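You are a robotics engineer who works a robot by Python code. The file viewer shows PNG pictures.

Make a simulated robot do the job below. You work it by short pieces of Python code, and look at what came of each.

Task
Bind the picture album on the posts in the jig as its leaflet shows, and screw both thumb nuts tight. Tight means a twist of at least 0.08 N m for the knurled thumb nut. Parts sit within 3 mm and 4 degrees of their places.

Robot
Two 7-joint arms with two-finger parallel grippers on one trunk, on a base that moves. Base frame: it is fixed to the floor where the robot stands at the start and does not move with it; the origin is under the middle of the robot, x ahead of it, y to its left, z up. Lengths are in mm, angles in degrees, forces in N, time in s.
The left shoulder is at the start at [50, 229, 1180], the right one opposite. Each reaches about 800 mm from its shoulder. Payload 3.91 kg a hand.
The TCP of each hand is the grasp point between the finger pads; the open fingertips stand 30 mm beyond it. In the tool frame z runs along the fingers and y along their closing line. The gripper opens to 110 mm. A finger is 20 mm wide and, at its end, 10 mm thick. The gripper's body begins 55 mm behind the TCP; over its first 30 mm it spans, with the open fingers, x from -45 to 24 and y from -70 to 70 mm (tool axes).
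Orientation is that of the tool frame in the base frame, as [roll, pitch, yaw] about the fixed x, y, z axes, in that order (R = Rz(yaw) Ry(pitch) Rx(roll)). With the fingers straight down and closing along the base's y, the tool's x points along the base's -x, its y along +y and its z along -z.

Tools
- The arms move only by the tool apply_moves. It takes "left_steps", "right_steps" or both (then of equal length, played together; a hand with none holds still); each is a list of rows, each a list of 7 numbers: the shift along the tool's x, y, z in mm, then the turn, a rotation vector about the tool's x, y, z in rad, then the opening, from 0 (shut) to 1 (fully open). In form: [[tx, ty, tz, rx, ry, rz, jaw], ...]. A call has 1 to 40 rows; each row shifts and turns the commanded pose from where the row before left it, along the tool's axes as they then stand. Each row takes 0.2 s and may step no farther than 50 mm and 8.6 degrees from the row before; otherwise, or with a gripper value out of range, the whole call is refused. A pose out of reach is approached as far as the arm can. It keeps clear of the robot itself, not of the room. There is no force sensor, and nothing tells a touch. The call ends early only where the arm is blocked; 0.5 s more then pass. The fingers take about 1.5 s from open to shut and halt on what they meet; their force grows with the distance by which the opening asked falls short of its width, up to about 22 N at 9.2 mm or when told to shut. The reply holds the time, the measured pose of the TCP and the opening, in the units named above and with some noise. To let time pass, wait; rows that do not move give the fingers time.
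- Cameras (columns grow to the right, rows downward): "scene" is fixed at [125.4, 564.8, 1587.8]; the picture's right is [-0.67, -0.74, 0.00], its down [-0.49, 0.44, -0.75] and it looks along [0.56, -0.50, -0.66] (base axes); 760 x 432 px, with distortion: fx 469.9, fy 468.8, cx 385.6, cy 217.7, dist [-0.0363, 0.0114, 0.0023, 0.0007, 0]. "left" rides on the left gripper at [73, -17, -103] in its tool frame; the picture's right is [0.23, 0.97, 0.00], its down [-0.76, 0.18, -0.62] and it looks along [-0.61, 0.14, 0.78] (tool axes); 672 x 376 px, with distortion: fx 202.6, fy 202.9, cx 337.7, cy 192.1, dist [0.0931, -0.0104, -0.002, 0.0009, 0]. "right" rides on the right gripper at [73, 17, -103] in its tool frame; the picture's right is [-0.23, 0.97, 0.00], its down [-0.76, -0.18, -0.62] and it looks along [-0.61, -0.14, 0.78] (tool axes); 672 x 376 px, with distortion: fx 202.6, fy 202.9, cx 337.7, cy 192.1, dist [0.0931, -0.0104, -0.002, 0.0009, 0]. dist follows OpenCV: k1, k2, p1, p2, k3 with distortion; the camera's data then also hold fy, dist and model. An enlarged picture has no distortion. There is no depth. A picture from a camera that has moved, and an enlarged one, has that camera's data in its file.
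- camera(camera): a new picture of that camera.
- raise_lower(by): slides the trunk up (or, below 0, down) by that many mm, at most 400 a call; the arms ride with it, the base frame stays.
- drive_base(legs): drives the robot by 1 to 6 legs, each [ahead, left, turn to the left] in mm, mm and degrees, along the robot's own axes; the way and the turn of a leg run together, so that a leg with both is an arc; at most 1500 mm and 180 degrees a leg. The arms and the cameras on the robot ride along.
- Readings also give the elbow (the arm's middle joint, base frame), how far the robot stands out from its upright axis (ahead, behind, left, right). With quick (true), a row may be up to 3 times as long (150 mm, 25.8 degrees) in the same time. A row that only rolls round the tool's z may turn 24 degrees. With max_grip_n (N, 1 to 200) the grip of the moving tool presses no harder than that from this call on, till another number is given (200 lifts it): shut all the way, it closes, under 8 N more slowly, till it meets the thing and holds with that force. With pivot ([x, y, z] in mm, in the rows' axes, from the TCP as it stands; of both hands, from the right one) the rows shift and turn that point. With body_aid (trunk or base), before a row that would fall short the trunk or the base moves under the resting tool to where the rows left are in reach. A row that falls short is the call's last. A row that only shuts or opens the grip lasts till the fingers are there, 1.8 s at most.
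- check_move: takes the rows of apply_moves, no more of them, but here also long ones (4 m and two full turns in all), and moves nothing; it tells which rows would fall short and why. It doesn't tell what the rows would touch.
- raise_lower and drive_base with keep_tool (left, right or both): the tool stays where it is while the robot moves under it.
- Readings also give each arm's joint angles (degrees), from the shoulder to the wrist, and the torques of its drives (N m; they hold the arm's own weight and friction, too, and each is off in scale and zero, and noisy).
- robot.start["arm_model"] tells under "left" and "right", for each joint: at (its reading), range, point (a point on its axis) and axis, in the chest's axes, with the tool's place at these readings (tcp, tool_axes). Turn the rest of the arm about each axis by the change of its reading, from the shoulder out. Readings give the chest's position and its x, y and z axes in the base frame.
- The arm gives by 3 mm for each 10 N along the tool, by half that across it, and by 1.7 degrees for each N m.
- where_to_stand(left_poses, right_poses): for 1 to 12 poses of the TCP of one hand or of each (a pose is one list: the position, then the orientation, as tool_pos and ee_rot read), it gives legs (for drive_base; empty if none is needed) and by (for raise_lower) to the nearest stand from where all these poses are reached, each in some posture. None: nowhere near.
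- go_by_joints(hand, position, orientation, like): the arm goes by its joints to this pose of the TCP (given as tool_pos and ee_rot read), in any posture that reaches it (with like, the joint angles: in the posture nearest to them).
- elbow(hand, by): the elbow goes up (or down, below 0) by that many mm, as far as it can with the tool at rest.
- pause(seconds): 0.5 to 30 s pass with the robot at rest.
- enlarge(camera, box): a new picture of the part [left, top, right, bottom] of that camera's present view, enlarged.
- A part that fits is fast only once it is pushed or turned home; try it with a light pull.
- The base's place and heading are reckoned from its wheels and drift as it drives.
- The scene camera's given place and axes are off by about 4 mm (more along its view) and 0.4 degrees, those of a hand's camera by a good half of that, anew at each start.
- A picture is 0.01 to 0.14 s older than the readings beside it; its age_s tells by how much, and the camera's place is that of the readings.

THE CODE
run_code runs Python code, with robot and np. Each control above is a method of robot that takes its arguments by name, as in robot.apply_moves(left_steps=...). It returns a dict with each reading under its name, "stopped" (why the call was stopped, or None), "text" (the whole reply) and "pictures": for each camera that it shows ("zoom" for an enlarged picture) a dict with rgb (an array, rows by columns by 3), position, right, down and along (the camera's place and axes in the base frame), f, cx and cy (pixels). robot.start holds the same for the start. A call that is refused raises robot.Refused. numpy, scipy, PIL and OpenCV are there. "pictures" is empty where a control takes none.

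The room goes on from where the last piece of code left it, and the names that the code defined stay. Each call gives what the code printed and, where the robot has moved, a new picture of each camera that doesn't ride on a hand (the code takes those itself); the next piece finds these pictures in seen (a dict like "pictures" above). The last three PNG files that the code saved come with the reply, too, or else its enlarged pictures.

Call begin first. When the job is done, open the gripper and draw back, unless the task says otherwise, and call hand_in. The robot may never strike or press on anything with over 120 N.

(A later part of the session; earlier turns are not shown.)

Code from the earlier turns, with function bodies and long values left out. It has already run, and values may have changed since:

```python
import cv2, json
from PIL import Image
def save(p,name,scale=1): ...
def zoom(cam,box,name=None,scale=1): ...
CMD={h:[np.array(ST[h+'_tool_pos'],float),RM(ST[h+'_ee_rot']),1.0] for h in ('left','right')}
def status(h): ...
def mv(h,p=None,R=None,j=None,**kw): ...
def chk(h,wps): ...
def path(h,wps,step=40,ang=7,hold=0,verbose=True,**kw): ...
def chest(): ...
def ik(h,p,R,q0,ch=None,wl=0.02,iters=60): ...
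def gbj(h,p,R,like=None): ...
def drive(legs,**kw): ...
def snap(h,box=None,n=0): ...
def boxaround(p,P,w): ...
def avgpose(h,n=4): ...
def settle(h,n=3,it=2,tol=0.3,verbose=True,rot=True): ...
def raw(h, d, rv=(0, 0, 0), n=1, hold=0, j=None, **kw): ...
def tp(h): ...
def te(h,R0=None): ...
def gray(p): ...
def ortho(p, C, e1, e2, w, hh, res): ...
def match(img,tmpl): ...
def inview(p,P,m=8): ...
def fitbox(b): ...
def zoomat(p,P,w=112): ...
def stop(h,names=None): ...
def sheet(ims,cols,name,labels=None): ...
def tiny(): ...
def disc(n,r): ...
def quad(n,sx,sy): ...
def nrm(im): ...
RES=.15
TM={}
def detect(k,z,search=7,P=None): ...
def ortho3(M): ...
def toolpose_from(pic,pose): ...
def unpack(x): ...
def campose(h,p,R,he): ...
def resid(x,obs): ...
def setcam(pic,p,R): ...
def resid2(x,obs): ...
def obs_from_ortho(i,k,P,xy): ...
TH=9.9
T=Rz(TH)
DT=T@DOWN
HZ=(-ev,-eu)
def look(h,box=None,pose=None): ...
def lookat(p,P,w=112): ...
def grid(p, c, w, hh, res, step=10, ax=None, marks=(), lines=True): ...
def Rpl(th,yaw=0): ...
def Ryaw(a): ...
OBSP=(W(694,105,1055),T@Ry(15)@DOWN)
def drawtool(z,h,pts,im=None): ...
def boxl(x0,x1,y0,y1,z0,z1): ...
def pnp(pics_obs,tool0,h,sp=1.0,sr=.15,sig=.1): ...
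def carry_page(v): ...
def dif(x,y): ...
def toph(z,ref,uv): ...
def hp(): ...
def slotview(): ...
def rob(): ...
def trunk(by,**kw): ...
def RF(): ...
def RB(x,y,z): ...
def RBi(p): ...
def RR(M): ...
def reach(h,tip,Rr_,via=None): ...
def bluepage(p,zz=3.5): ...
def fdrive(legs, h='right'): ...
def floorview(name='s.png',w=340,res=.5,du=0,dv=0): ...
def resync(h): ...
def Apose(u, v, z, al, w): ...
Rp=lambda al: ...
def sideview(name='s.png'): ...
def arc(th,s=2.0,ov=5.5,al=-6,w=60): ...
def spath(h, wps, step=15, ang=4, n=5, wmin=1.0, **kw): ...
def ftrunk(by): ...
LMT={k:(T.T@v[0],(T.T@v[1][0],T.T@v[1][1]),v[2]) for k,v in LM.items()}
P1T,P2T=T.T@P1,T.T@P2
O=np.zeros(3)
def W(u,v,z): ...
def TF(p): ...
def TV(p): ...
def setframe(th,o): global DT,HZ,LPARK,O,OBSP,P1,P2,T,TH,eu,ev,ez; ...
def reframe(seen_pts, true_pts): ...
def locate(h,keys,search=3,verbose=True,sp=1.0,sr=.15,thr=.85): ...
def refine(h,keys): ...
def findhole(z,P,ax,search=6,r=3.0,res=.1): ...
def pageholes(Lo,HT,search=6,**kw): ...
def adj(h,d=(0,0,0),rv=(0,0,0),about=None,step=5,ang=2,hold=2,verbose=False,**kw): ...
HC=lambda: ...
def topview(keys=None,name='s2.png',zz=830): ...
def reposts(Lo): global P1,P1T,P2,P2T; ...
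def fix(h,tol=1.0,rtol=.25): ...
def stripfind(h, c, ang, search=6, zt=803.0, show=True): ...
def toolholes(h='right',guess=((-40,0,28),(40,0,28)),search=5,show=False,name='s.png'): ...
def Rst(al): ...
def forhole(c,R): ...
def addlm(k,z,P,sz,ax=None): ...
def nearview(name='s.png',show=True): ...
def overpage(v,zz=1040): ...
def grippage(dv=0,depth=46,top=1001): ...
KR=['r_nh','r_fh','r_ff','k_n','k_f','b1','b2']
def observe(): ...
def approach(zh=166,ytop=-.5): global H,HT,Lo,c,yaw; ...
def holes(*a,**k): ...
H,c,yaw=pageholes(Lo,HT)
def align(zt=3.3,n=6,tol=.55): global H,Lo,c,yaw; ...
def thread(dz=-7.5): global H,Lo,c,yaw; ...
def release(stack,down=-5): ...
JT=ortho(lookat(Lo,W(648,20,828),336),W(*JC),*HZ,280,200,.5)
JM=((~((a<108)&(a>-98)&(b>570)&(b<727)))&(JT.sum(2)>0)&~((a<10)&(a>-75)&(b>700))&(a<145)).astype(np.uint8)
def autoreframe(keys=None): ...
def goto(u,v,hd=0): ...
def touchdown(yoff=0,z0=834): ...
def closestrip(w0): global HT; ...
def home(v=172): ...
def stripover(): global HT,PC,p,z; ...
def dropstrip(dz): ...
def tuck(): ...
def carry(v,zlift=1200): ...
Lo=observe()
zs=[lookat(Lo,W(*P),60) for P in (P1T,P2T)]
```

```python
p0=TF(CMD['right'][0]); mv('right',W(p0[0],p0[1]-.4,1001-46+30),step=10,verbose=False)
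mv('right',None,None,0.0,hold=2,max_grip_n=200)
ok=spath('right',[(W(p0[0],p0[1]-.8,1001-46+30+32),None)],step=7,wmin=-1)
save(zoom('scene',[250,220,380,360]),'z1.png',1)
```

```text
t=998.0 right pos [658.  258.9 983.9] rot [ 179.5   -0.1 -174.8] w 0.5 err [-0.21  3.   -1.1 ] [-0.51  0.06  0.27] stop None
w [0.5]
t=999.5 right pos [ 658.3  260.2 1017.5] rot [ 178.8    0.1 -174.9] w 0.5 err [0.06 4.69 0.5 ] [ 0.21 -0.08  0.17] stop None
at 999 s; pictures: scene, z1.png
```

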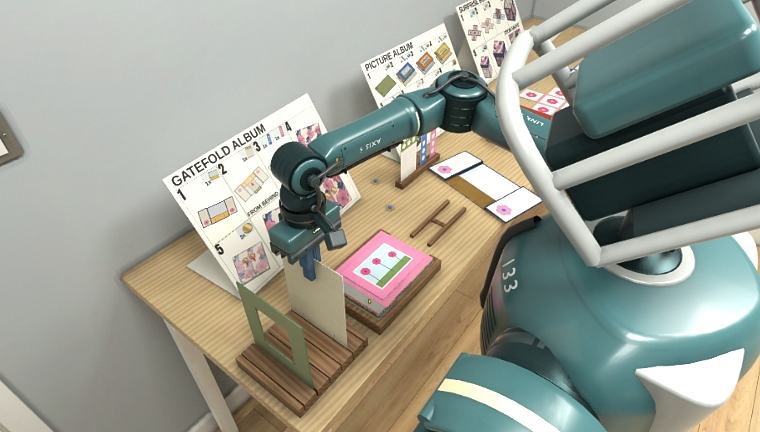

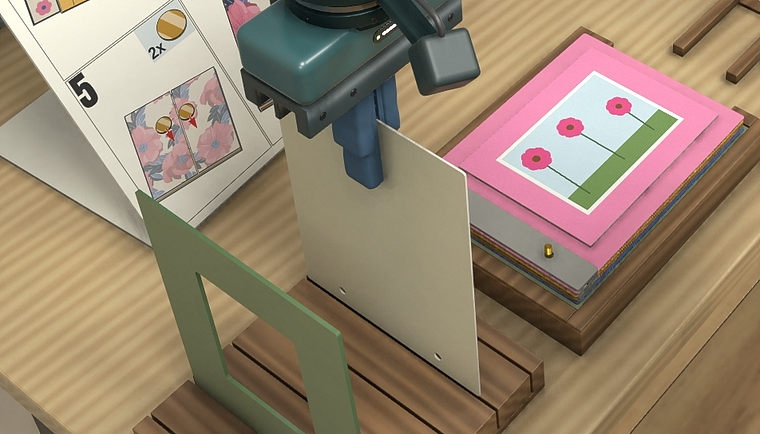

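```python
def carry(v,zlift=1200,wmin=.25):
    ok=spath('right',[(W(647,v,zlift),DT)],step=16,wmin=wmin)
    ok=ok and spath('right',[(W(660,40,zlift),DT)],step=14,wmin=wmin)
    ok=ok and spath('right',[(W(655,-40,1062),Ryaw(-20))],step=14,ang=3.5,wmin=wmin)
    ok=ok and spath('right',[(W(655,-90,1062),Ryaw(-179.9))],step=14,ang=4,wmin=wmin)
    ok=ok and spath('right',[(W(648,-120,1020),Rpl(50)),(W(648,-130,940),Rpl(10))],step=12,ang=3.5,wmin=wmin)
    return ok
resync('right'); print(tp('right'))
ok=carry(192); print(ok)
save(zoom('scene',[330,150,500,335]),'z1.png',1)
```

```text
[ 647.46  194.37 1017.5 ]
w [0.5, 0.5, 0.5]
t=1003.4 right pos [ 659.6  257.4 1202.6] rot [ 179.9    0.3 -175.4] w 0.5 err [ 1.56 -0.4   2.6 ] [ 0.12 -0.29 -0.33] stop None
w [0.5, 0.5, 0.5]
t=1006.8 right pos [ 683.9  107.9 1203.4] rot [-179.8    0.  -175.5] w 0.5 err [-0.15  0.42  3.4 ] [-0.2  -0.02 -0.43] stop None
w [0.5, 0.5, 0.5]
t=1010.4 right pos [ 685.9   26.7 1063.1] rot [-179.9    0.2  164.9] w 0.5 err [-0.05 -0.64  1.1 ] [-0.15 -0.17 -0.03] stop None
w [0.5, 0.5, 0.5, 0.5, 0.5, 0.5, 0.5, 0.5]
t=1021.4 right pos [ 690.   -21.3 1063.1] rot [180.   -0.1   4.9] w 0.5 err [-0.24  1.17  1.1 ] [ 0.01 -0.1  -0.13] stop None
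w [0.5, 0.5, 0.5, 0.5, 0.5]
t=1028.2 right pos [684.9 -64.4 941.3] rot [-100.1   -0.1    4.8] w 0.5 err [-1.8  -1.47  1.3 ] [-0.09 -0.11 -0.13] stop None
True
at 1028 s; pictures: scene, z1.png
```

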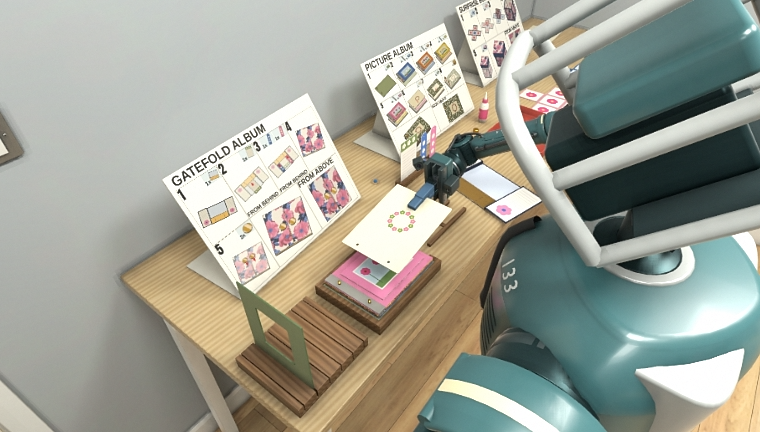

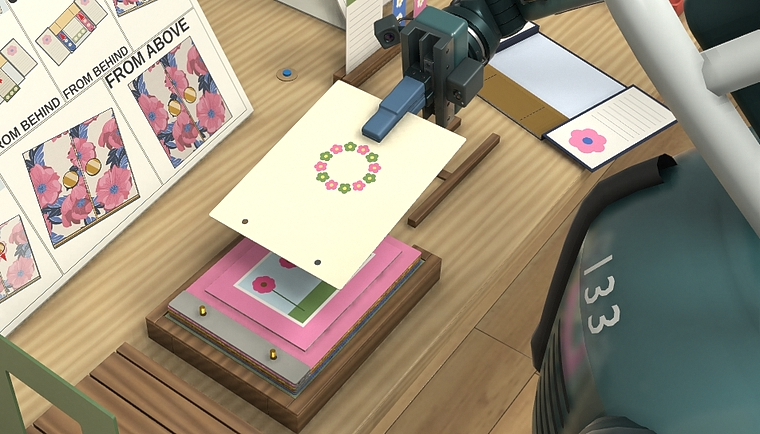

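```python
resync('left'); Lo=observe(); approach(zh=166,ytop=-.75)
```

```text
loc left ['r_nh', 'r_fh', 'k_n', 'b1', 'b2'] corr [-1.81  0.06 -0.26 -0.03 -0.01 -0.01] res [0.07 0.03 0.06 0.04 0.03]
p1 0.99 [607.99  91.74 852.5 ]
p2 0.9 [687.97  91.81 852.32]
holes [0.98, 0.99] centre err [ -3.17 -58.59  60.89] yaw err 0.2
[array([-42.13,  -0.98, 166.38]), array([ 37.87,  -1.03, 166.37])]
holes [0.88, 0.86] centre err [ 0.1  -0.04 10.27] yaw err 0.21
loc left ['r_nh', 'r_fh', 'k_n', 'b1', 'b2'] corr [-1.71 -0.24  0.11  0.01 -0.01 -0.03] res [0.08 1.37 0.06 0.11 0.02]
holes [0.88, 0.85] centre err [ 0.82 -0.66  3.04] yaw err -0.3
t=1036.7 right pos [686.   -5.  882.9] rot [-100.2    0.     5.3] w 0.5 err [ 0.1  -0.88  1.26] [-0.2  -0.02 -0.04] stop None
at 1037 s; pictures: scene, s.png
```

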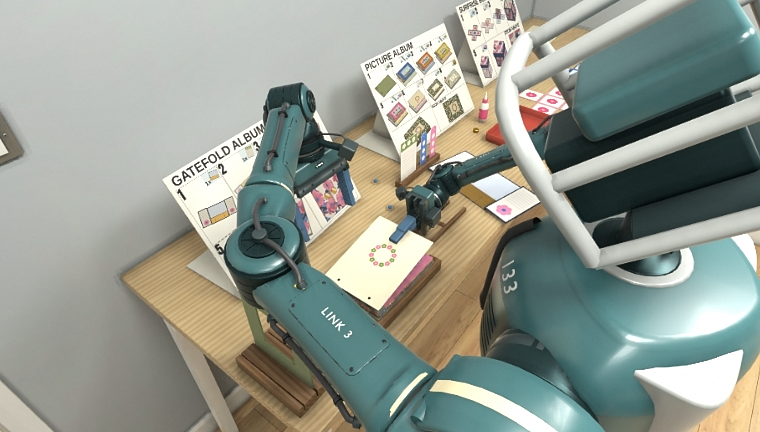

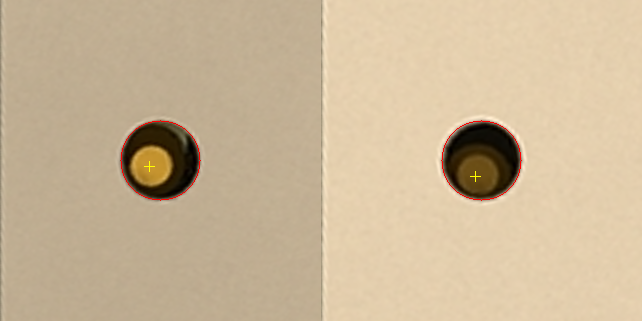

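```python
KR0=list(KR); KR=[k for k in KR0 if k!='r_fh']
if align(tol=.7): thread(dz=-c[2]-3.6)
print(c,yaw)
save(zoom('scene',[335,250,415,320]),'z1.png',1)
```

```text
holes [0.88, 0.86] centre err [0.68 0.42 2.61] yaw err 0.28
holes [0.98, 0.99] centre err [-0.81 -0.98  3.64] yaw err -0.26
holes [0.99, 0.99] centre err [-0.1   0.34  1.99] yaw err 0.19
holes [0.85, 0.87] centre err [-0.1   0.16 -1.81] yaw err 0.19
t=1040.1 right pos [683.6  -3.9 880.3] rot [-100.3    0.     4.8] w 0.5 err [-1.2  -0.41  3.82] [-0.3  -0.03 -0.34] stop None
[6.85, 4.36, 4.33, 1.25, 1.04, 0.46, 0.01]
[-0.1   0.16 -1.81] -0.1862088885901344
at 1040 s; pictures: scene, s.png, z1.png
```

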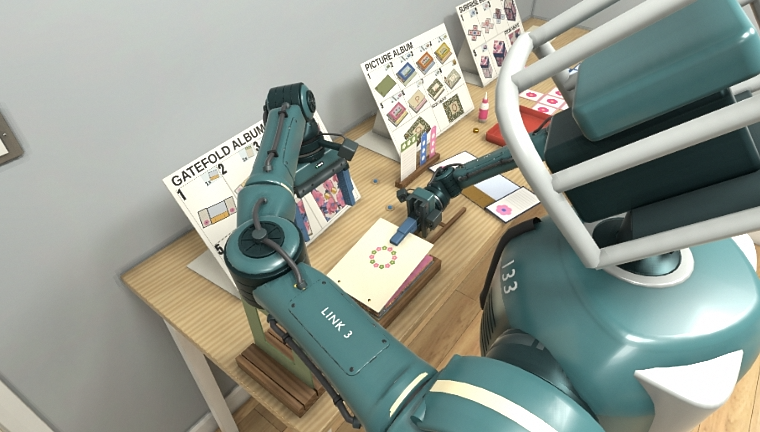

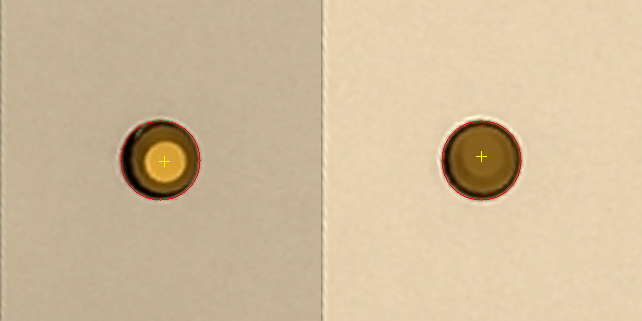

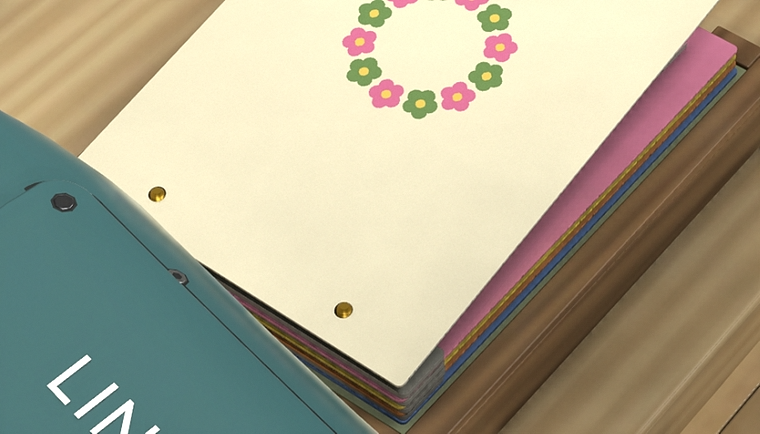

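```python
thread(dz=-3)
save(zoom('scene',[335,250,415,320]),'z1.png',1)
```

```text
holes [0.69, 0.69] centre err [ 0.07  0.02 -5.88] yaw err 0.23
t=1041.2 right pos [684.   -4.5 877.3] rot [-100.3    0.     4.8] w 0.5 err [-0.85 -0.93  3.82] [-0.3  -0.03 -0.34] stop None
[7.02, 4.34, 3.87, 1.18, 1.0, 0.45, 0.03]
at 1041 s; pictures: scene, s.png, z1.png
```

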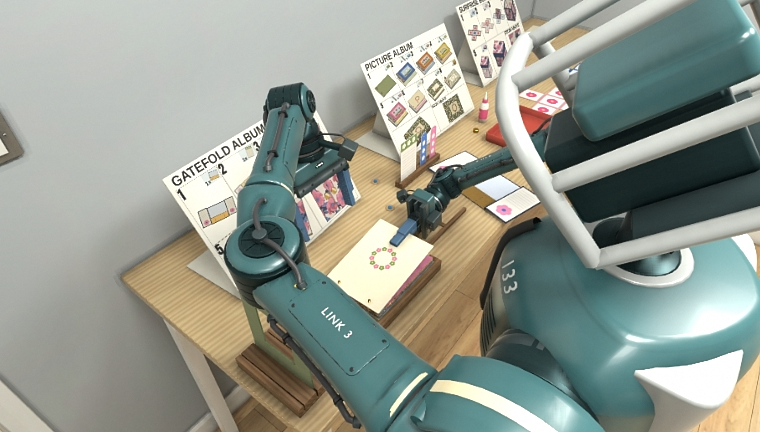

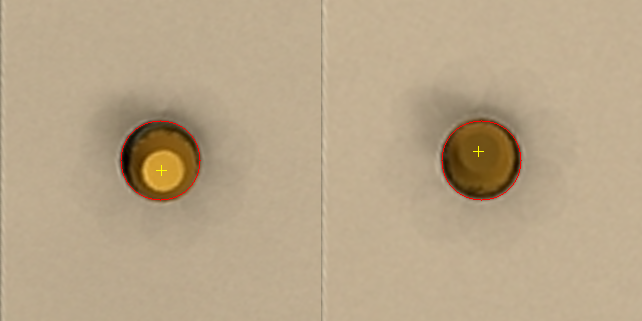

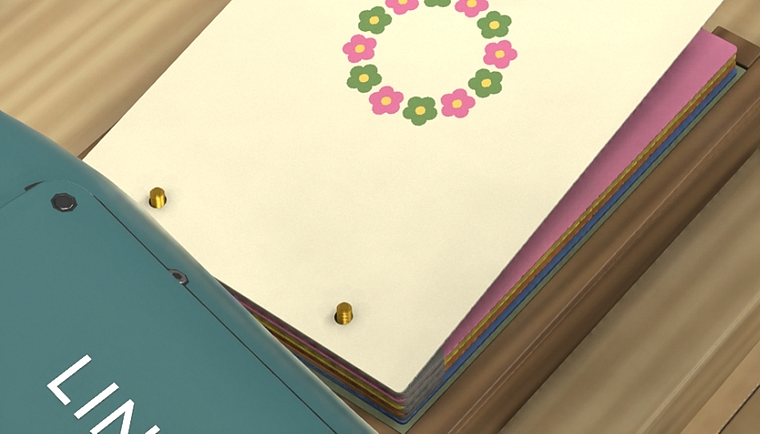

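```python
KR=KR0
Lo=release(843.3,down=-.3)
```

```text
TCP z 875.3070615739796
wmax 30.471191013156602
t=1045.1 right pos [685.2  -5.  875.6] rot [-100.2    0.     4.8] w 20.1 err [ 0.38 -1.42  2.42] [-0.2  -0.02 -0.34] stop None
t=1049.0 right pos [689.3 -67.1 876.4] rot [-100.2    0.     4.9] w 30.1 err [-0.84 -1.75  3.22] [-0.2  -0.02 -0.24] stop None
loc left ['r_nh', 'r_fh', 'r_ff', 'k_n', 'b1', 'b2'] corr [-1.3  -0.09  0.74 -0.04  0.   -0.09] res [0.04 0.07 0.12 0.07 0.08 0.04]
at 1050 s; pictures: scene, z1.png, s2.png
```

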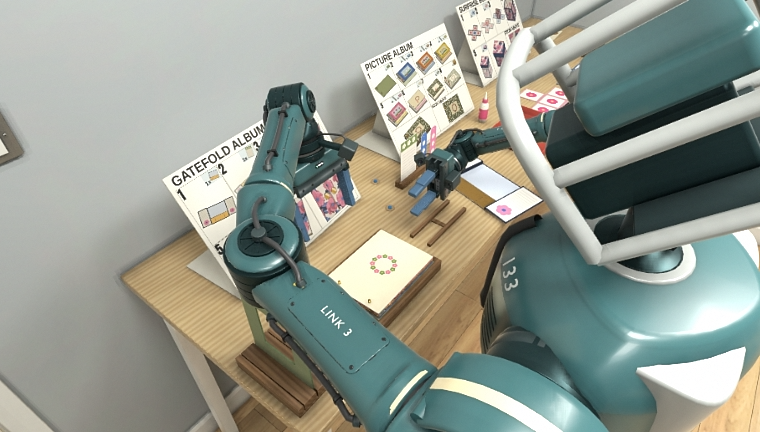

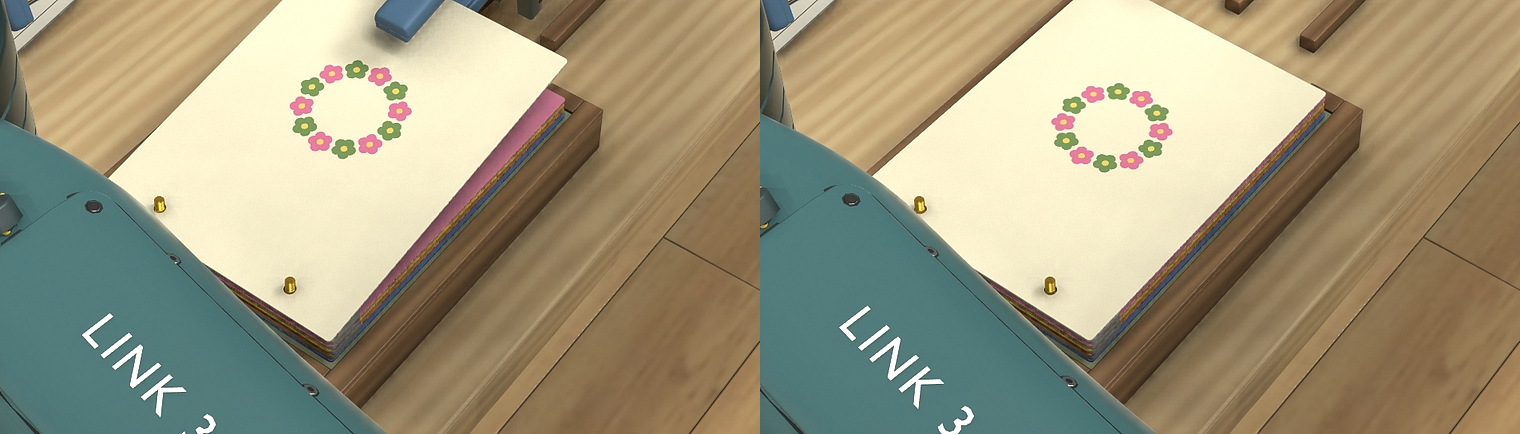

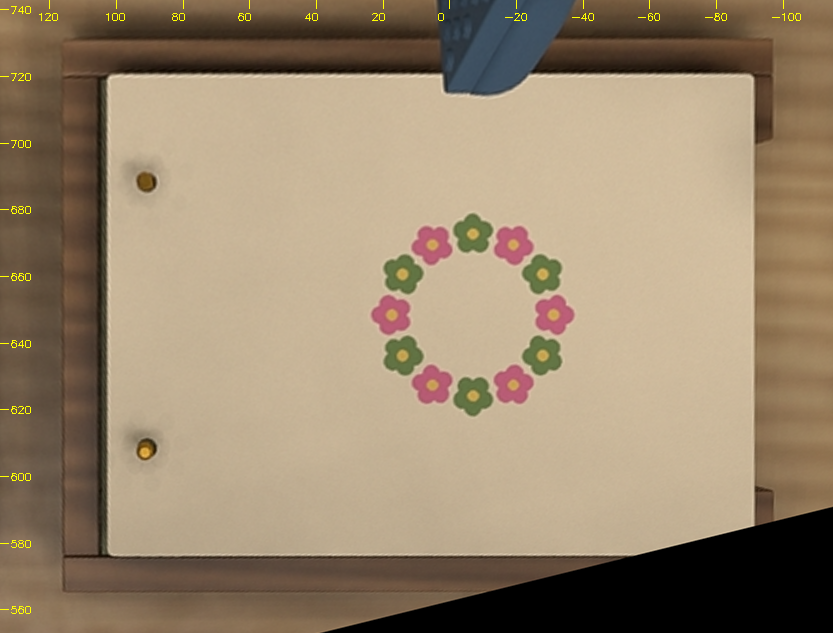

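```python
resync('right'); tuck(); mv('left',RB(230,430,1100),DT,verbose=False)
resync('right')
path('right',[(W(690,100,1060),DT,14/110)],verbose=False)
p=look('right'); z=lookat(p,W(647,288,910),330)
im=ortho(z,W(647,288.5,910),T@np.array([1.,0,0]),T@np.array([0,0,-1.]),200,240,.4)
Image.fromarray(im).save('s.png'); save(z,'s2.png',1)
```

```text
at 1064 s; pictures: scene, s.png, s2.png
```

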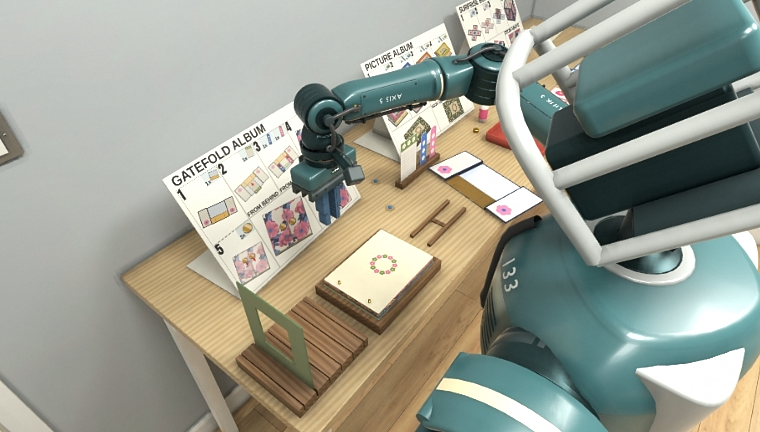

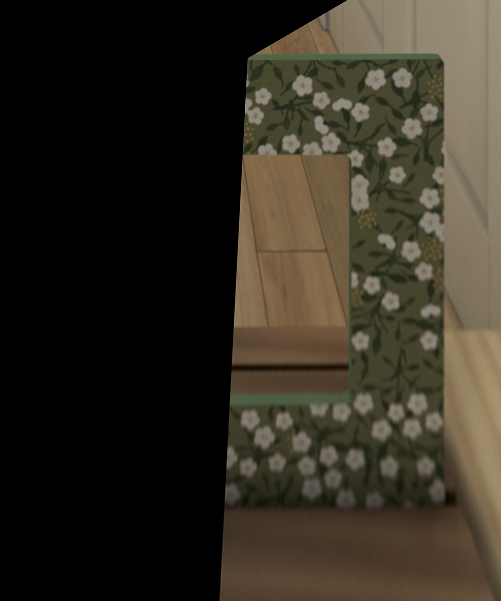

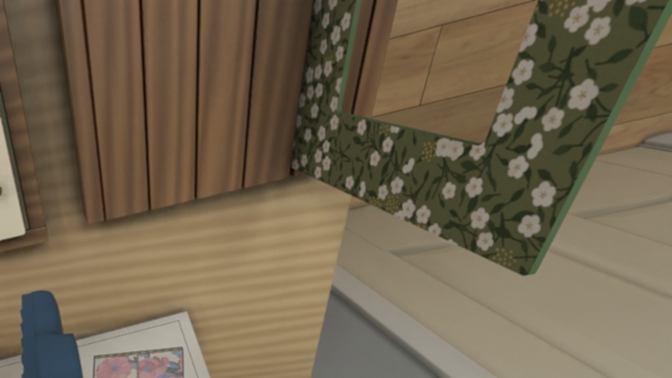

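```python
print(chk('right',[(W(648,288.5,1075),DT),(W(648,288.5,990),DT),(W(648,288.5,1205),DT),(W(660,40,1205),DT)]))
v=288.5
path('right',[(W(660,200,1085),DT,14/110),(W(648,v,1080),DT),(W(648,v,1047),)],step=20,hold=1,verbose=False)
resync('right'); print(tp('right'))
p=look('right'); z=lookat(p,W(610,v,1007),200); t=TF(p['tool'][0]); print('tool',t); status('right')
Image.fromarray(grid(z,(610,v,1007),50,90,.15,5,marks=[t,t-[30,0,0],t-[60,0,0]],lines=False)).save('s.png')
```

```text
every row is in reach
[ 648.07  286.36 1047.5 ]
tool [ 648.44  286.84 1047.23]
t=1067.3 right pos [ 651.   351.9 1047.5] rot [-179.9    0.2 -175. ] w 13.9 err [-0.33 -0.51  0.27] [-0.01 -0.01 -0.02] stop None
at 1067 s; pictures: scene, s.png
```

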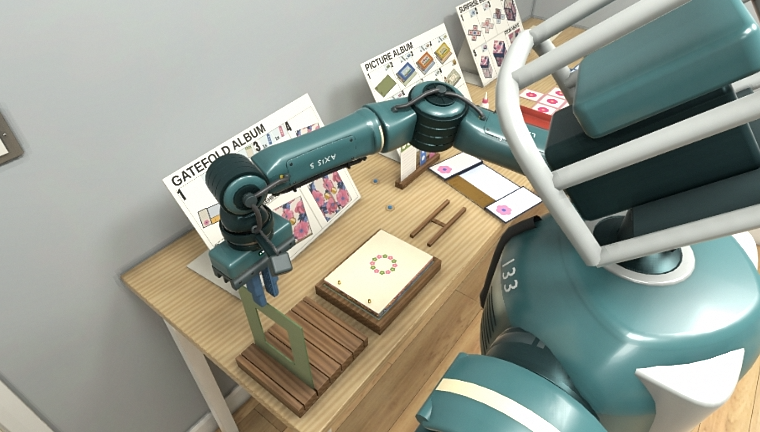

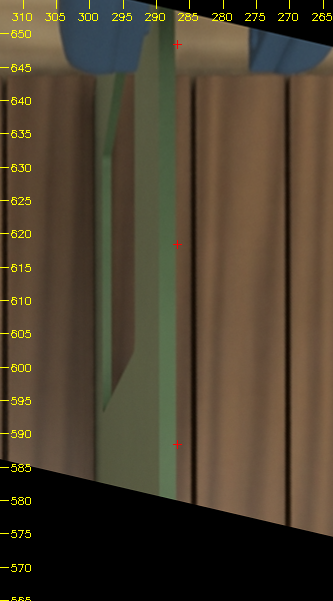

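```python
p0=TF(CMD['right'][0]); mv('right',W(p0[0],p0[1]+1.4,1007-42+30),step=10,verbose=False,hold=1)
status('right'); print(tp('right'))
mv('right',None,None,0.0,hold=2,max_grip_n=200)
ok=spath('right',[(W(p0[0],p0[1]+1.4,1007-42+30+34),None)],step=7,wmin=.5)
save(zoom('scene',[205,250,345,410]),'z1.png',1)
```

```text
t=1068.9 right pos [648.8 354.6 995.4] rot [-179.9    0.2 -174.9] w 13.9 err [-2.41  0.8   0.4 ] [-0.01 -0.01  0.08] stop None
[646.11 289.24 995.4 ]
t=1069.9 right pos [648.7 354.7 995.3] rot [-179.9    0.2 -174.9] w 1.6 err [-2.51  0.9   0.3 ] [-0.01 -0.01  0.08] stop None
w [1.6]
t=1071.4 right pos [ 650.6  355.8 1030.6] rot [-179.9    0.2 -174.9] w 1.6 err [-0.61  2.    1.6 ] [-0.01 -0.01  0.08] stop None
at 1071 s; pictures: scene, z1.png
```

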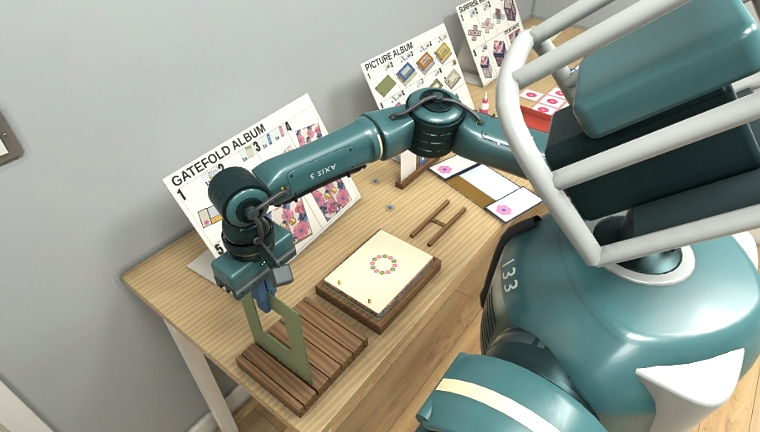

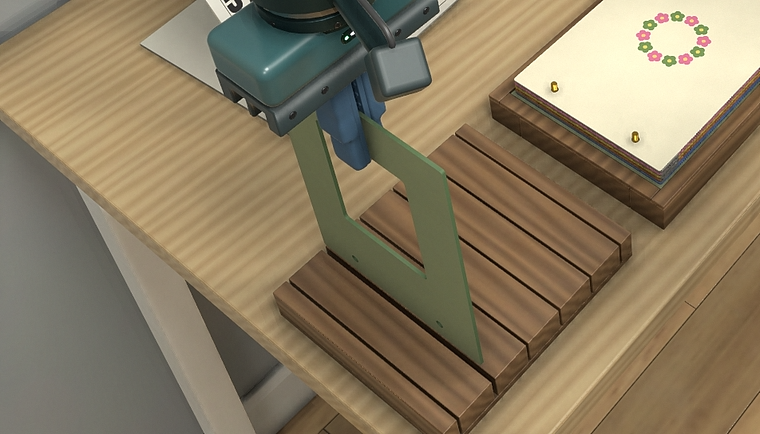

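```python
resync('right')
ok=carry(289,zlift=1120,wmin=.8); print(ok)
save(zoom('scene',[330,150,500,335]),'z1.png',1)
```

```text
w [1.6, 1.6]
t=1073.6 right pos [ 646.8  352.  1120.3] rot [-179.9    0.2 -174.9] w 1.6 err [-2.91 -2.44  0.3 ] [-0.08 -0.21  0.17] stop None
w [1.6, 1.6, 1.6, 1.6]
t=1078.9 right pos [ 679.5  106.9 1120.5] rot [-179.9    0.2 -174.9] w 1.6 err [-4.55 -0.58  0.5 ] [-0.08 -0.21  0.17] stop None
w [1.6, 1.6]
t=1081.3 right pos [ 681.3   24.6 1062.5] rot [180.    0.3 164.9] w 1.6 err [-4.65 -2.74  0.5 ] [-0.08 -0.29 -0.03] stop None
w [1.6, 1.6, 1.6, 1.6, 1.6, 1.6, 1.6, 1.6]
t=1092.5 right pos [ 687.9  -23.1 1063.4] rot [-179.9    0.2    5. ] w 1.6 err [-2.34 -0.63  1.4 ] [ 0.08  0.21 -0.03] stop None
w [1.6, 1.6, 1.6, 1.6, 1.6]
t=1099.1 right pos [685.5 -62.8 940.8] rot [-100.1   -0.3    4.6] w 1.6 err [-1.2   0.13  0.8 ] [-0.07 -0.31 -0.33] stop None
True
at 1099 s; pictures: scene, z1.png
```

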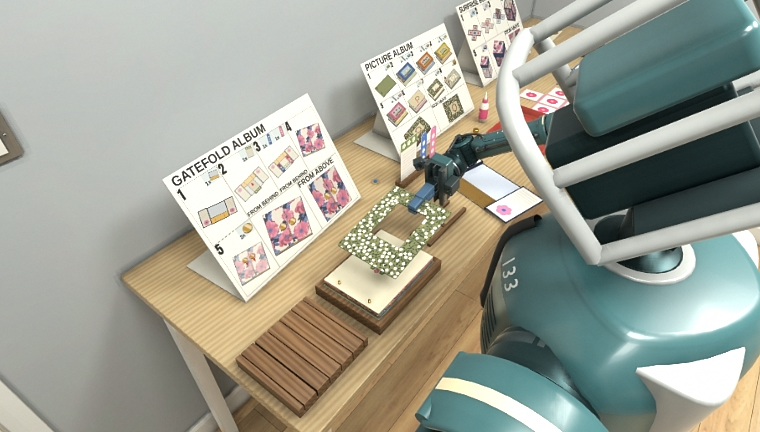

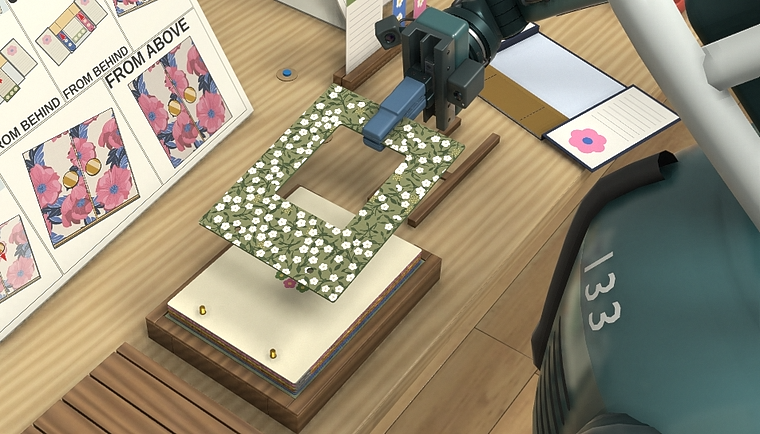

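```python
resync('left'); Lo=observe()
HT=[np.array((-41.,-1.25,174)),np.array((39.,-1.25,174))]
p,R=look('right')['tool']; g=[p+R@x for x in HT]; ax=(-R[:,2],-R[:,0])
ZC=[lookat(Lo,x) for x in g]
sheet([ortho(z_,x,*ax,44,44,.1) for z_,x in zip(ZC,g)],2,'s.png')
```

```text
loc left ['r_nh', 'r_fh', 'k_n', 'b1', 'b2'] corr [-0.29 -0.14 -0.16  0.07  0.02 -0.04] res [0.08 0.11 0.05 0.01 0.04]
p1 0.93 [608.05  91.72 852.5 ]
p2 0.72 [688.05  91.69 852.32]
at 1103 s; pictures: scene, s.png
```

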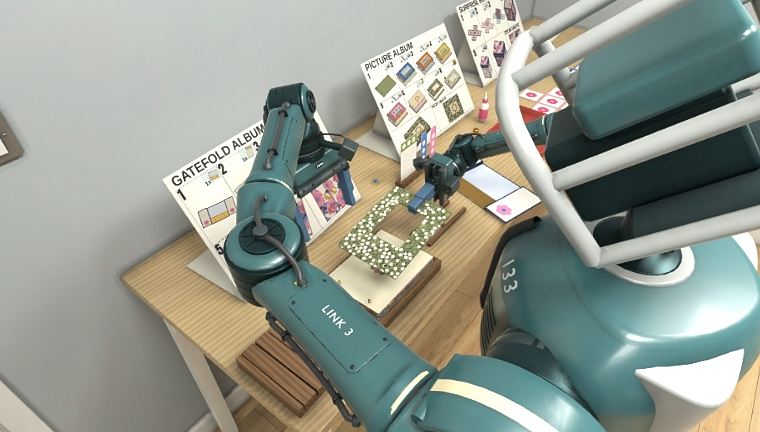

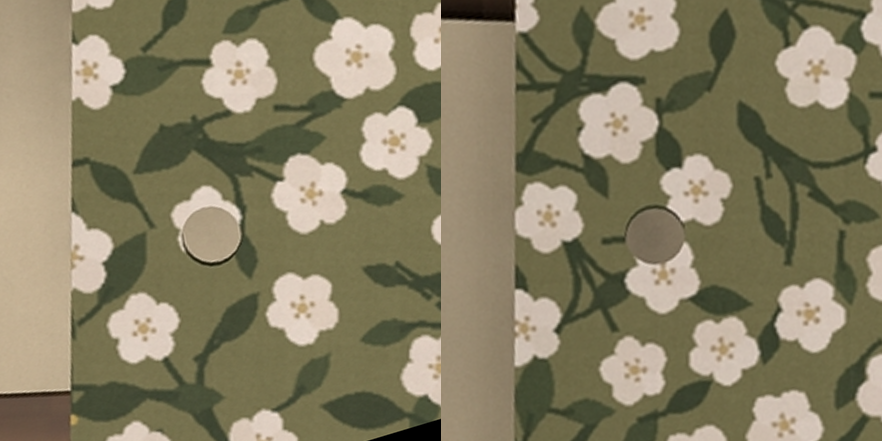

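```python
from scipy import ndimage as ndi
def rimfit(z,P,ax,r=3.0,s=.6):
    im=ortho(z,P,*ax,12,12,.04).astype(np.float32); n=im.shape[0]//2
    th=np.linspace(0,2*np.pi,90,endpoint=False); best=(-1,0,0)
    def samp(cx,cy,rr): return np.stack([ndi.map_coordinates(im[...,k],[n+(cy+rr*np.sin(th))/.04,n+(cx+rr*np.cos(th))/.04],order=1) for k in range(3)],1)
    for cx in np.arange(-s,s+.01,.05):
        for cy in np.arange(-s,s+.01,.05):
            d=np.linalg.norm(samp(cx,cy,r+.1)-samp(cx,cy,r-.1),axis=1); sc=np.sqrt(d).mean()
            if sc>best[0]: best=(sc,cx,cy)
    return P+ax[0]*best[1]+ax[1]*best[2],best
Q0=[g[0]+ax[0]*(-.85)+ax[1]*1.6, g[1]+ax[0]*(-.6)+ax[1]*1.5]
QQ=[];ims=[]
for z_,q in zip(ZC,Q0):
    q2,b=rimfit(z_,q,ax); QQ.append(q2); print(b)
    im=ortho(z_,q2,*ax,14,14,.035).copy(); cv2.circle(im,(200,200),int(3/.035),(255,0,0),1); ims.append(im)
sheet(ims,2,'s.png'); print(np.linalg.norm(QQ[0]-QQ[1]),[R.T@(q-p) for q in QQ])
```

```text
(np.float32(10.140045), np.float64(-0.04999999999999949), np.float64(5.551115123125783e-16))
(np.float32(8.546039), np.float64(-0.09999999999999953), np.float64(-0.04999999999999949))
80.1502495317389 [array([-42.6 ,  -1.25, 174.9 ]), array([ 37.55,  -1.25, 174.7 ])]
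at 1103 s; pictures: s.png
```

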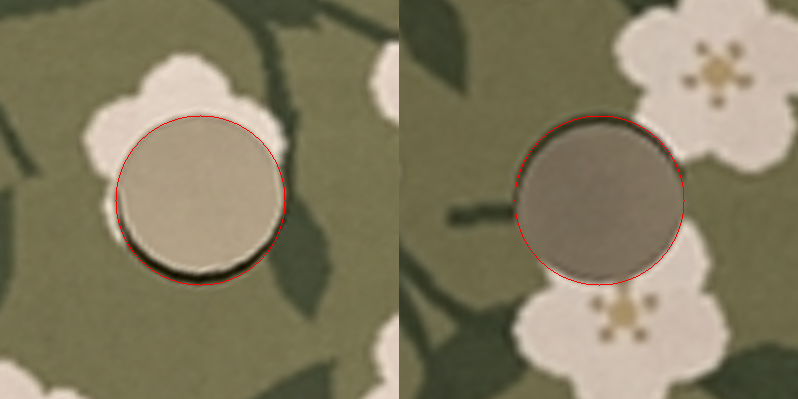

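```python
TPL=[]
for z_,q in zip(ZC,QQ):
    t=ortho(z_,q,*ax,22,22,.1).astype(np.float32); n=t.shape[0]//2; yy,xx=np.mgrid[-n:n+1,-n:n+1]; m=np.hypot(xx,yy)<42
    t[m]=t[~m].mean(0); TPL.append(t)
def findcov(z,P,ax,search=6):
    i=0 if TF(P)[0]<648 else 1
    im=ortho(z,P,*ax,22+2*search,22+2*search,.1)
    dx,dy,m=match(im,TPL[i]); return P+ax[0]*dx*.1+ax[1]*dy*.1,m
_ph=pageholes
def pageholes(Lo,HT,search=6,**kw): return _ph(Lo,HT,search,finder=findcov,**kw)
KR=[k for k in KR0 if k!='r_fh']
approach(zh=174.8,ytop=-1.25)
```

```text
holes [0.94, 0.96] centre err [ -3.2  -48.52  59.14] yaw err 0.55
[array([-42.53,  -1.9 , 174.88]), array([ 37.47,  -1.8 , 174.7 ])]
holes [0.88, 0.88] centre err [-1.55 -1.83  8.49] yaw err -0.32
loc left ['r_nh', 'k_n', 'b1', 'b2'] corr [-0.4  -0.16 -0.21  0.01 -0.01 -0.06] res [0.05 0.05 0.04 0.03]
holes [0.88, 0.89] centre err [0.45 0.98 3.22] yaw err 0.15
t=1107.5 right pos [684.7 -12.8 884.6] rot [-100.2    0.     4.9] w 1.6 err [-3.11 -0.51 -0.57] [-0.2  -0.02 -0.26] stop None
at 1108 s; pictures: scene, s.png
```

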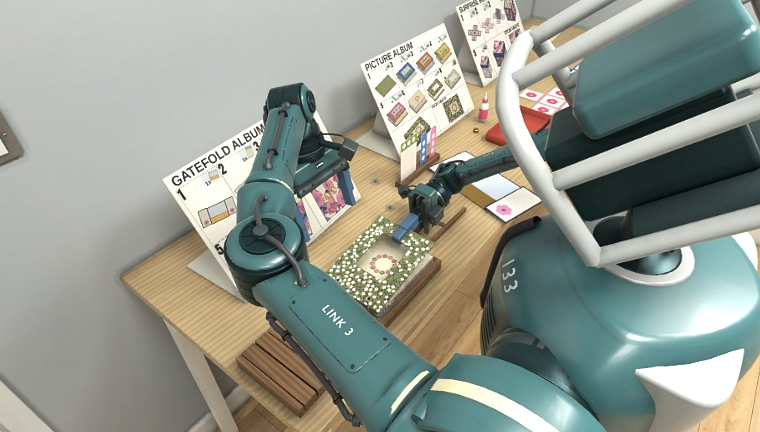

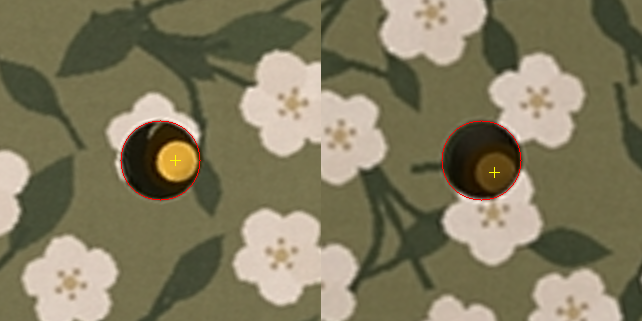

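```python
if align(zt=3.6,tol=.7): thread(dz=-c[2]-2.4)
print(c,yaw)
save(zoom('scene',[335,250,415,320]),'z1.png',1)
```

```text
holes [0.88, 0.89] centre err [-0.48  0.34  3.99] yaw err 0.16
holes [0.9, 0.91] centre err [-0.03  0.31 -2.41] yaw err 0.14
t=1109.7 right pos [684.7 -12.6 879.9] rot [-100.2    0.     4.9] w 1.6 err [-3.1   0.6   0.86] [-0.2  -0.02 -0.26] stop None
[6.89, 5.26, 4.13, 1.09, 1.08, 0.42, -0.01]
[-0.03  0.31 -2.41] -0.140625407356832
at 1110 s; pictures: scene, s.png, z1.png
```

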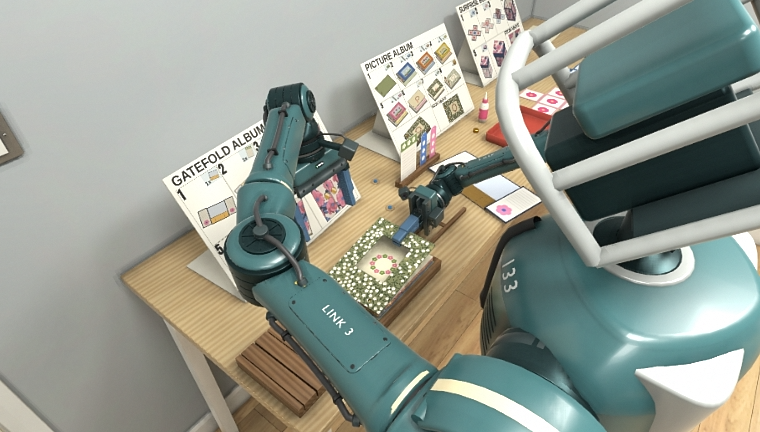

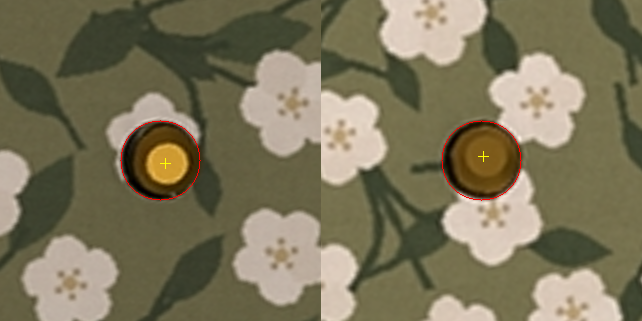

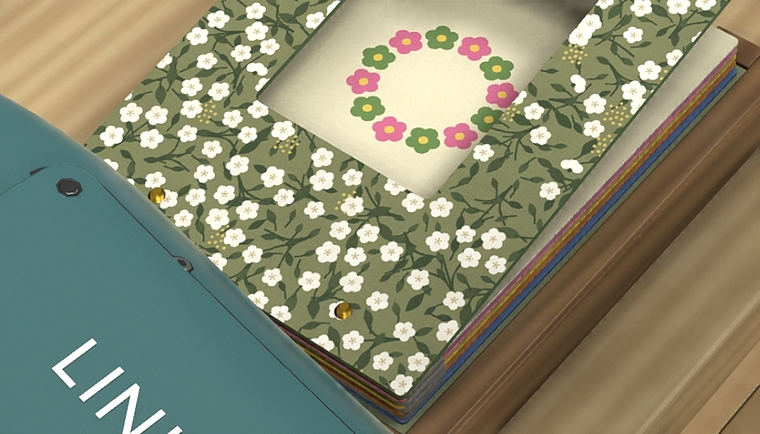

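```python
KR=KR0
Lo=release(844.8,down=-1.3)
```

```text
TCP z 877.9875700959387
wmax 32.86816263134778
t=1113.5 right pos [684.1 -14.4 878.2] rot [-100.2    0.     4.9] w 20.0 err [-3.73 -1.05  0.46] [-0.2  -0.02 -0.26] stop None
t=1117.2 right pos [691.7 -74.5 877.4] rot [-100.2    0.     4.9] w 33.1 err [-1.46  0.62 -0.34] [-0.2  -0.02 -0.26] stop None
loc left ['r_nh', 'r_fh', 'r_ff', 'k_n', 'b1', 'b2'] corr [-0.34 -0.6   0.37  0.11 -0.02 -0.08] res [0.06 1.33 0.05 0.06 0.07 0.02]
at 1119 s; pictures: scene, z1.png, s2.png
```

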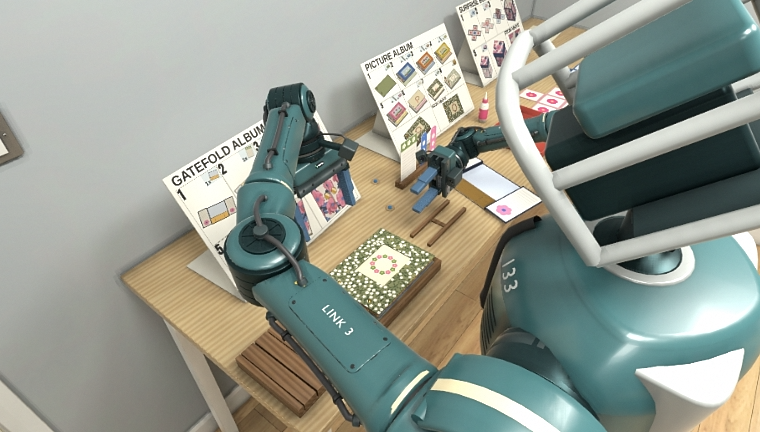

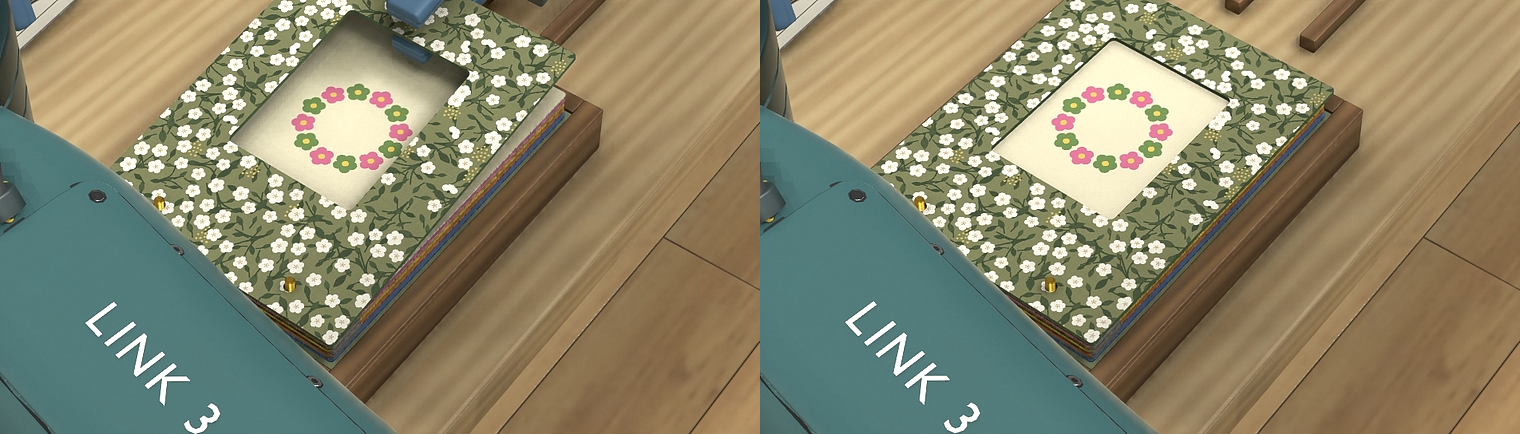

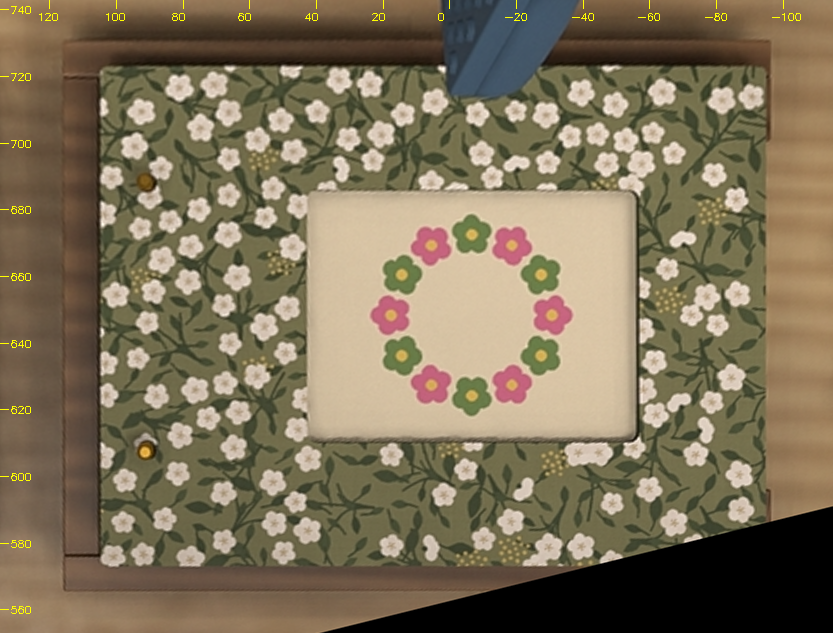

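```python
KR=[k for k in KR0 if k!='r_fh']
Lo=locate('left',KR)
H,c,yaw=holes(Lo,[W(608,91.7,847.3),W(688,91.7,847.3)],HZ,4,finder=findcov)
print([TF(h_) for h_ in H])
print({k:v[0] for k,v in LMT.items()})
```

```text
loc left ['r_nh', 'r_ff', 'k_n', 'b1', 'b2'] corr [-0.23 -0.46  0.18  0.07  0.02 -0.07] res [0.02 0.06 0.03 0.07 0.03]
holes [0.92, 0.92] centre err [ 0.03 -0.82 -6.24] yaw err -0.02
[array([608.03,  90.88, 846.17]), array([688.03,  91.  , 846.17])]
{'nh': array([573.37, 105.87, 828.  ]), 'fh': array([723.26, 105.9 , 828.04]), 'ff': array([723.32, -94.05, 827.94]), 'nf': array([573.46, -93.98, 827.75]), 'h1': array([771.76,  62.35, 802.95]), 'h2': array([772.43, 142.33, 803.11]), 'b1': array([ 782.1 , -207.63,  804.14]), 'b2': array([ 883.49, -274.23,  803.84]), 'o1': array([611.16, 156.86, 866.55]), 'o2': array([610.69, 154.95, 974.44]), 'o3': array([691.5 , 156.92, 866.14]), 'fl': array([642.59, 155.7 , 932.87]), 'L0': array([ 888.18, -129.31,  858.63]), 'L1': array([889.23, -29.31, 858.63]), 'L2': array([889.86,  30.68, 858.63]), 'L3': array([890.91, 130.68, 858.63]), 'r_nh': array([561.3, 117.5, 828.5]), 'r_fh': array([735.5, 117.5, 828.5]), 'r_ff': array([ 735.5, -106. ,  828.5]), 'p1': array([608.05,  91.72, 852.5 ]), 'p2': array([687.97,  91.81, 852.32]), 'k_n': array([571., 147., 822.]), 'k_f': array([729., 149., 822.])}
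at 1119 s; pictures: s.png
```

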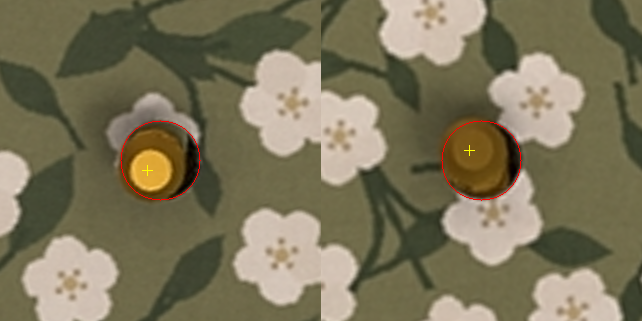

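```python
print(RES,LMT['p1'],LMT['k_n'],TM['k_n'].shape,TM['p1'].shape)
Image.fromarray(np.hstack([JT.astype(np.uint8),(JT*JM[...,None]/JM.max()).astype(np.uint8)])).save('s.png')
```

```text
0.15 (array([608.05,  91.72, 852.5 ]), (array([-0., -1.,  0.]), array([-1., -0.,  0.])), 4.4) (array([571., 147., 822.]), (array([-0., -1.,  0.]), array([-1., -0.,  0.])), 20) (133, 133, 3) (29, 29, 3)
at 1119 s; pictures: s.png
```

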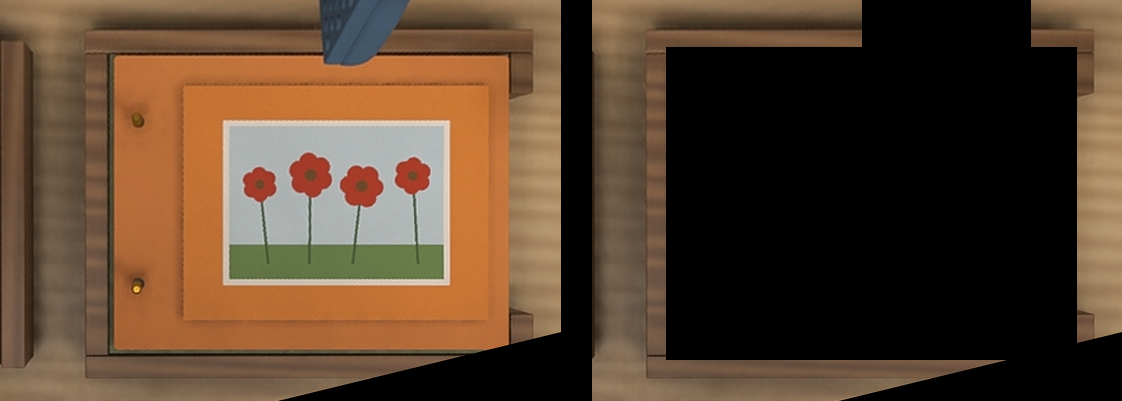

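```python
Lo=locate('left',KR); ZCV=846.2; KC=[]
AXT=LMT['p1'][1]
pts=[(u,v) for u in (584,608,632,648,664,688,710) for v in (94,74,54) if not(v==94 and u in(608,688))]+[(594,20),(594,-20),(598,-60),(700,30),(700,-60),(650,-75)]
for u,v in pts:
    k=f'c{u}_{v}'; z=lookat(Lo,W(u,v,ZCV)); t=ortho(z,W(u,v,ZCV),*HZ,16,16,RES)
    if (t.sum(2)==0).any(): print('skip',k); continue
    TM[k]=t; LMT[k]=(np.array([u,v,ZCV],float),AXT,16); KC.append(k)
setframe(TH,O)
ims=[];PP=[]
for P in (W(608.05,91.4,852.5),W(688.0,91.5,852.4)):
    z=lookat(Lo,P); q,b=rimfit(z,P,HZ,r=1.5,s=.7); PP.append(TF(q)); print(TF(q),b)
    im=ortho(z,q,*HZ,12,12,.03).copy(); cv2.circle(im,(200,200),50,(255,0,0),1); ims.append(im)
sheet(ims,2,'s.png'); sheet([TM[k] for k in KC],9,'s2.png'); print(TF(Lo['position']))
```

```text
loc left ['r_nh', 'r_ff', 'k_n', 'b1', 'b2'] corr [-0.22 -0.47  0.19  0.07  0.02 -0.07] res [0.03 0.06 0.03 0.07 0.03]
[608.05  91.5  852.5 ] (np.float32(11.598301), np.float64(-0.09999999999999942), np.float64(6.661338147750939e-16))
[688.05  91.55 852.4 ] (np.float32(4.5611978), np.float64(-0.04999999999999938), np.float64(-0.04999999999999938))
[ 646.17   86.23 1176.68]
at 1119 s; pictures: s.png, s2.png
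```

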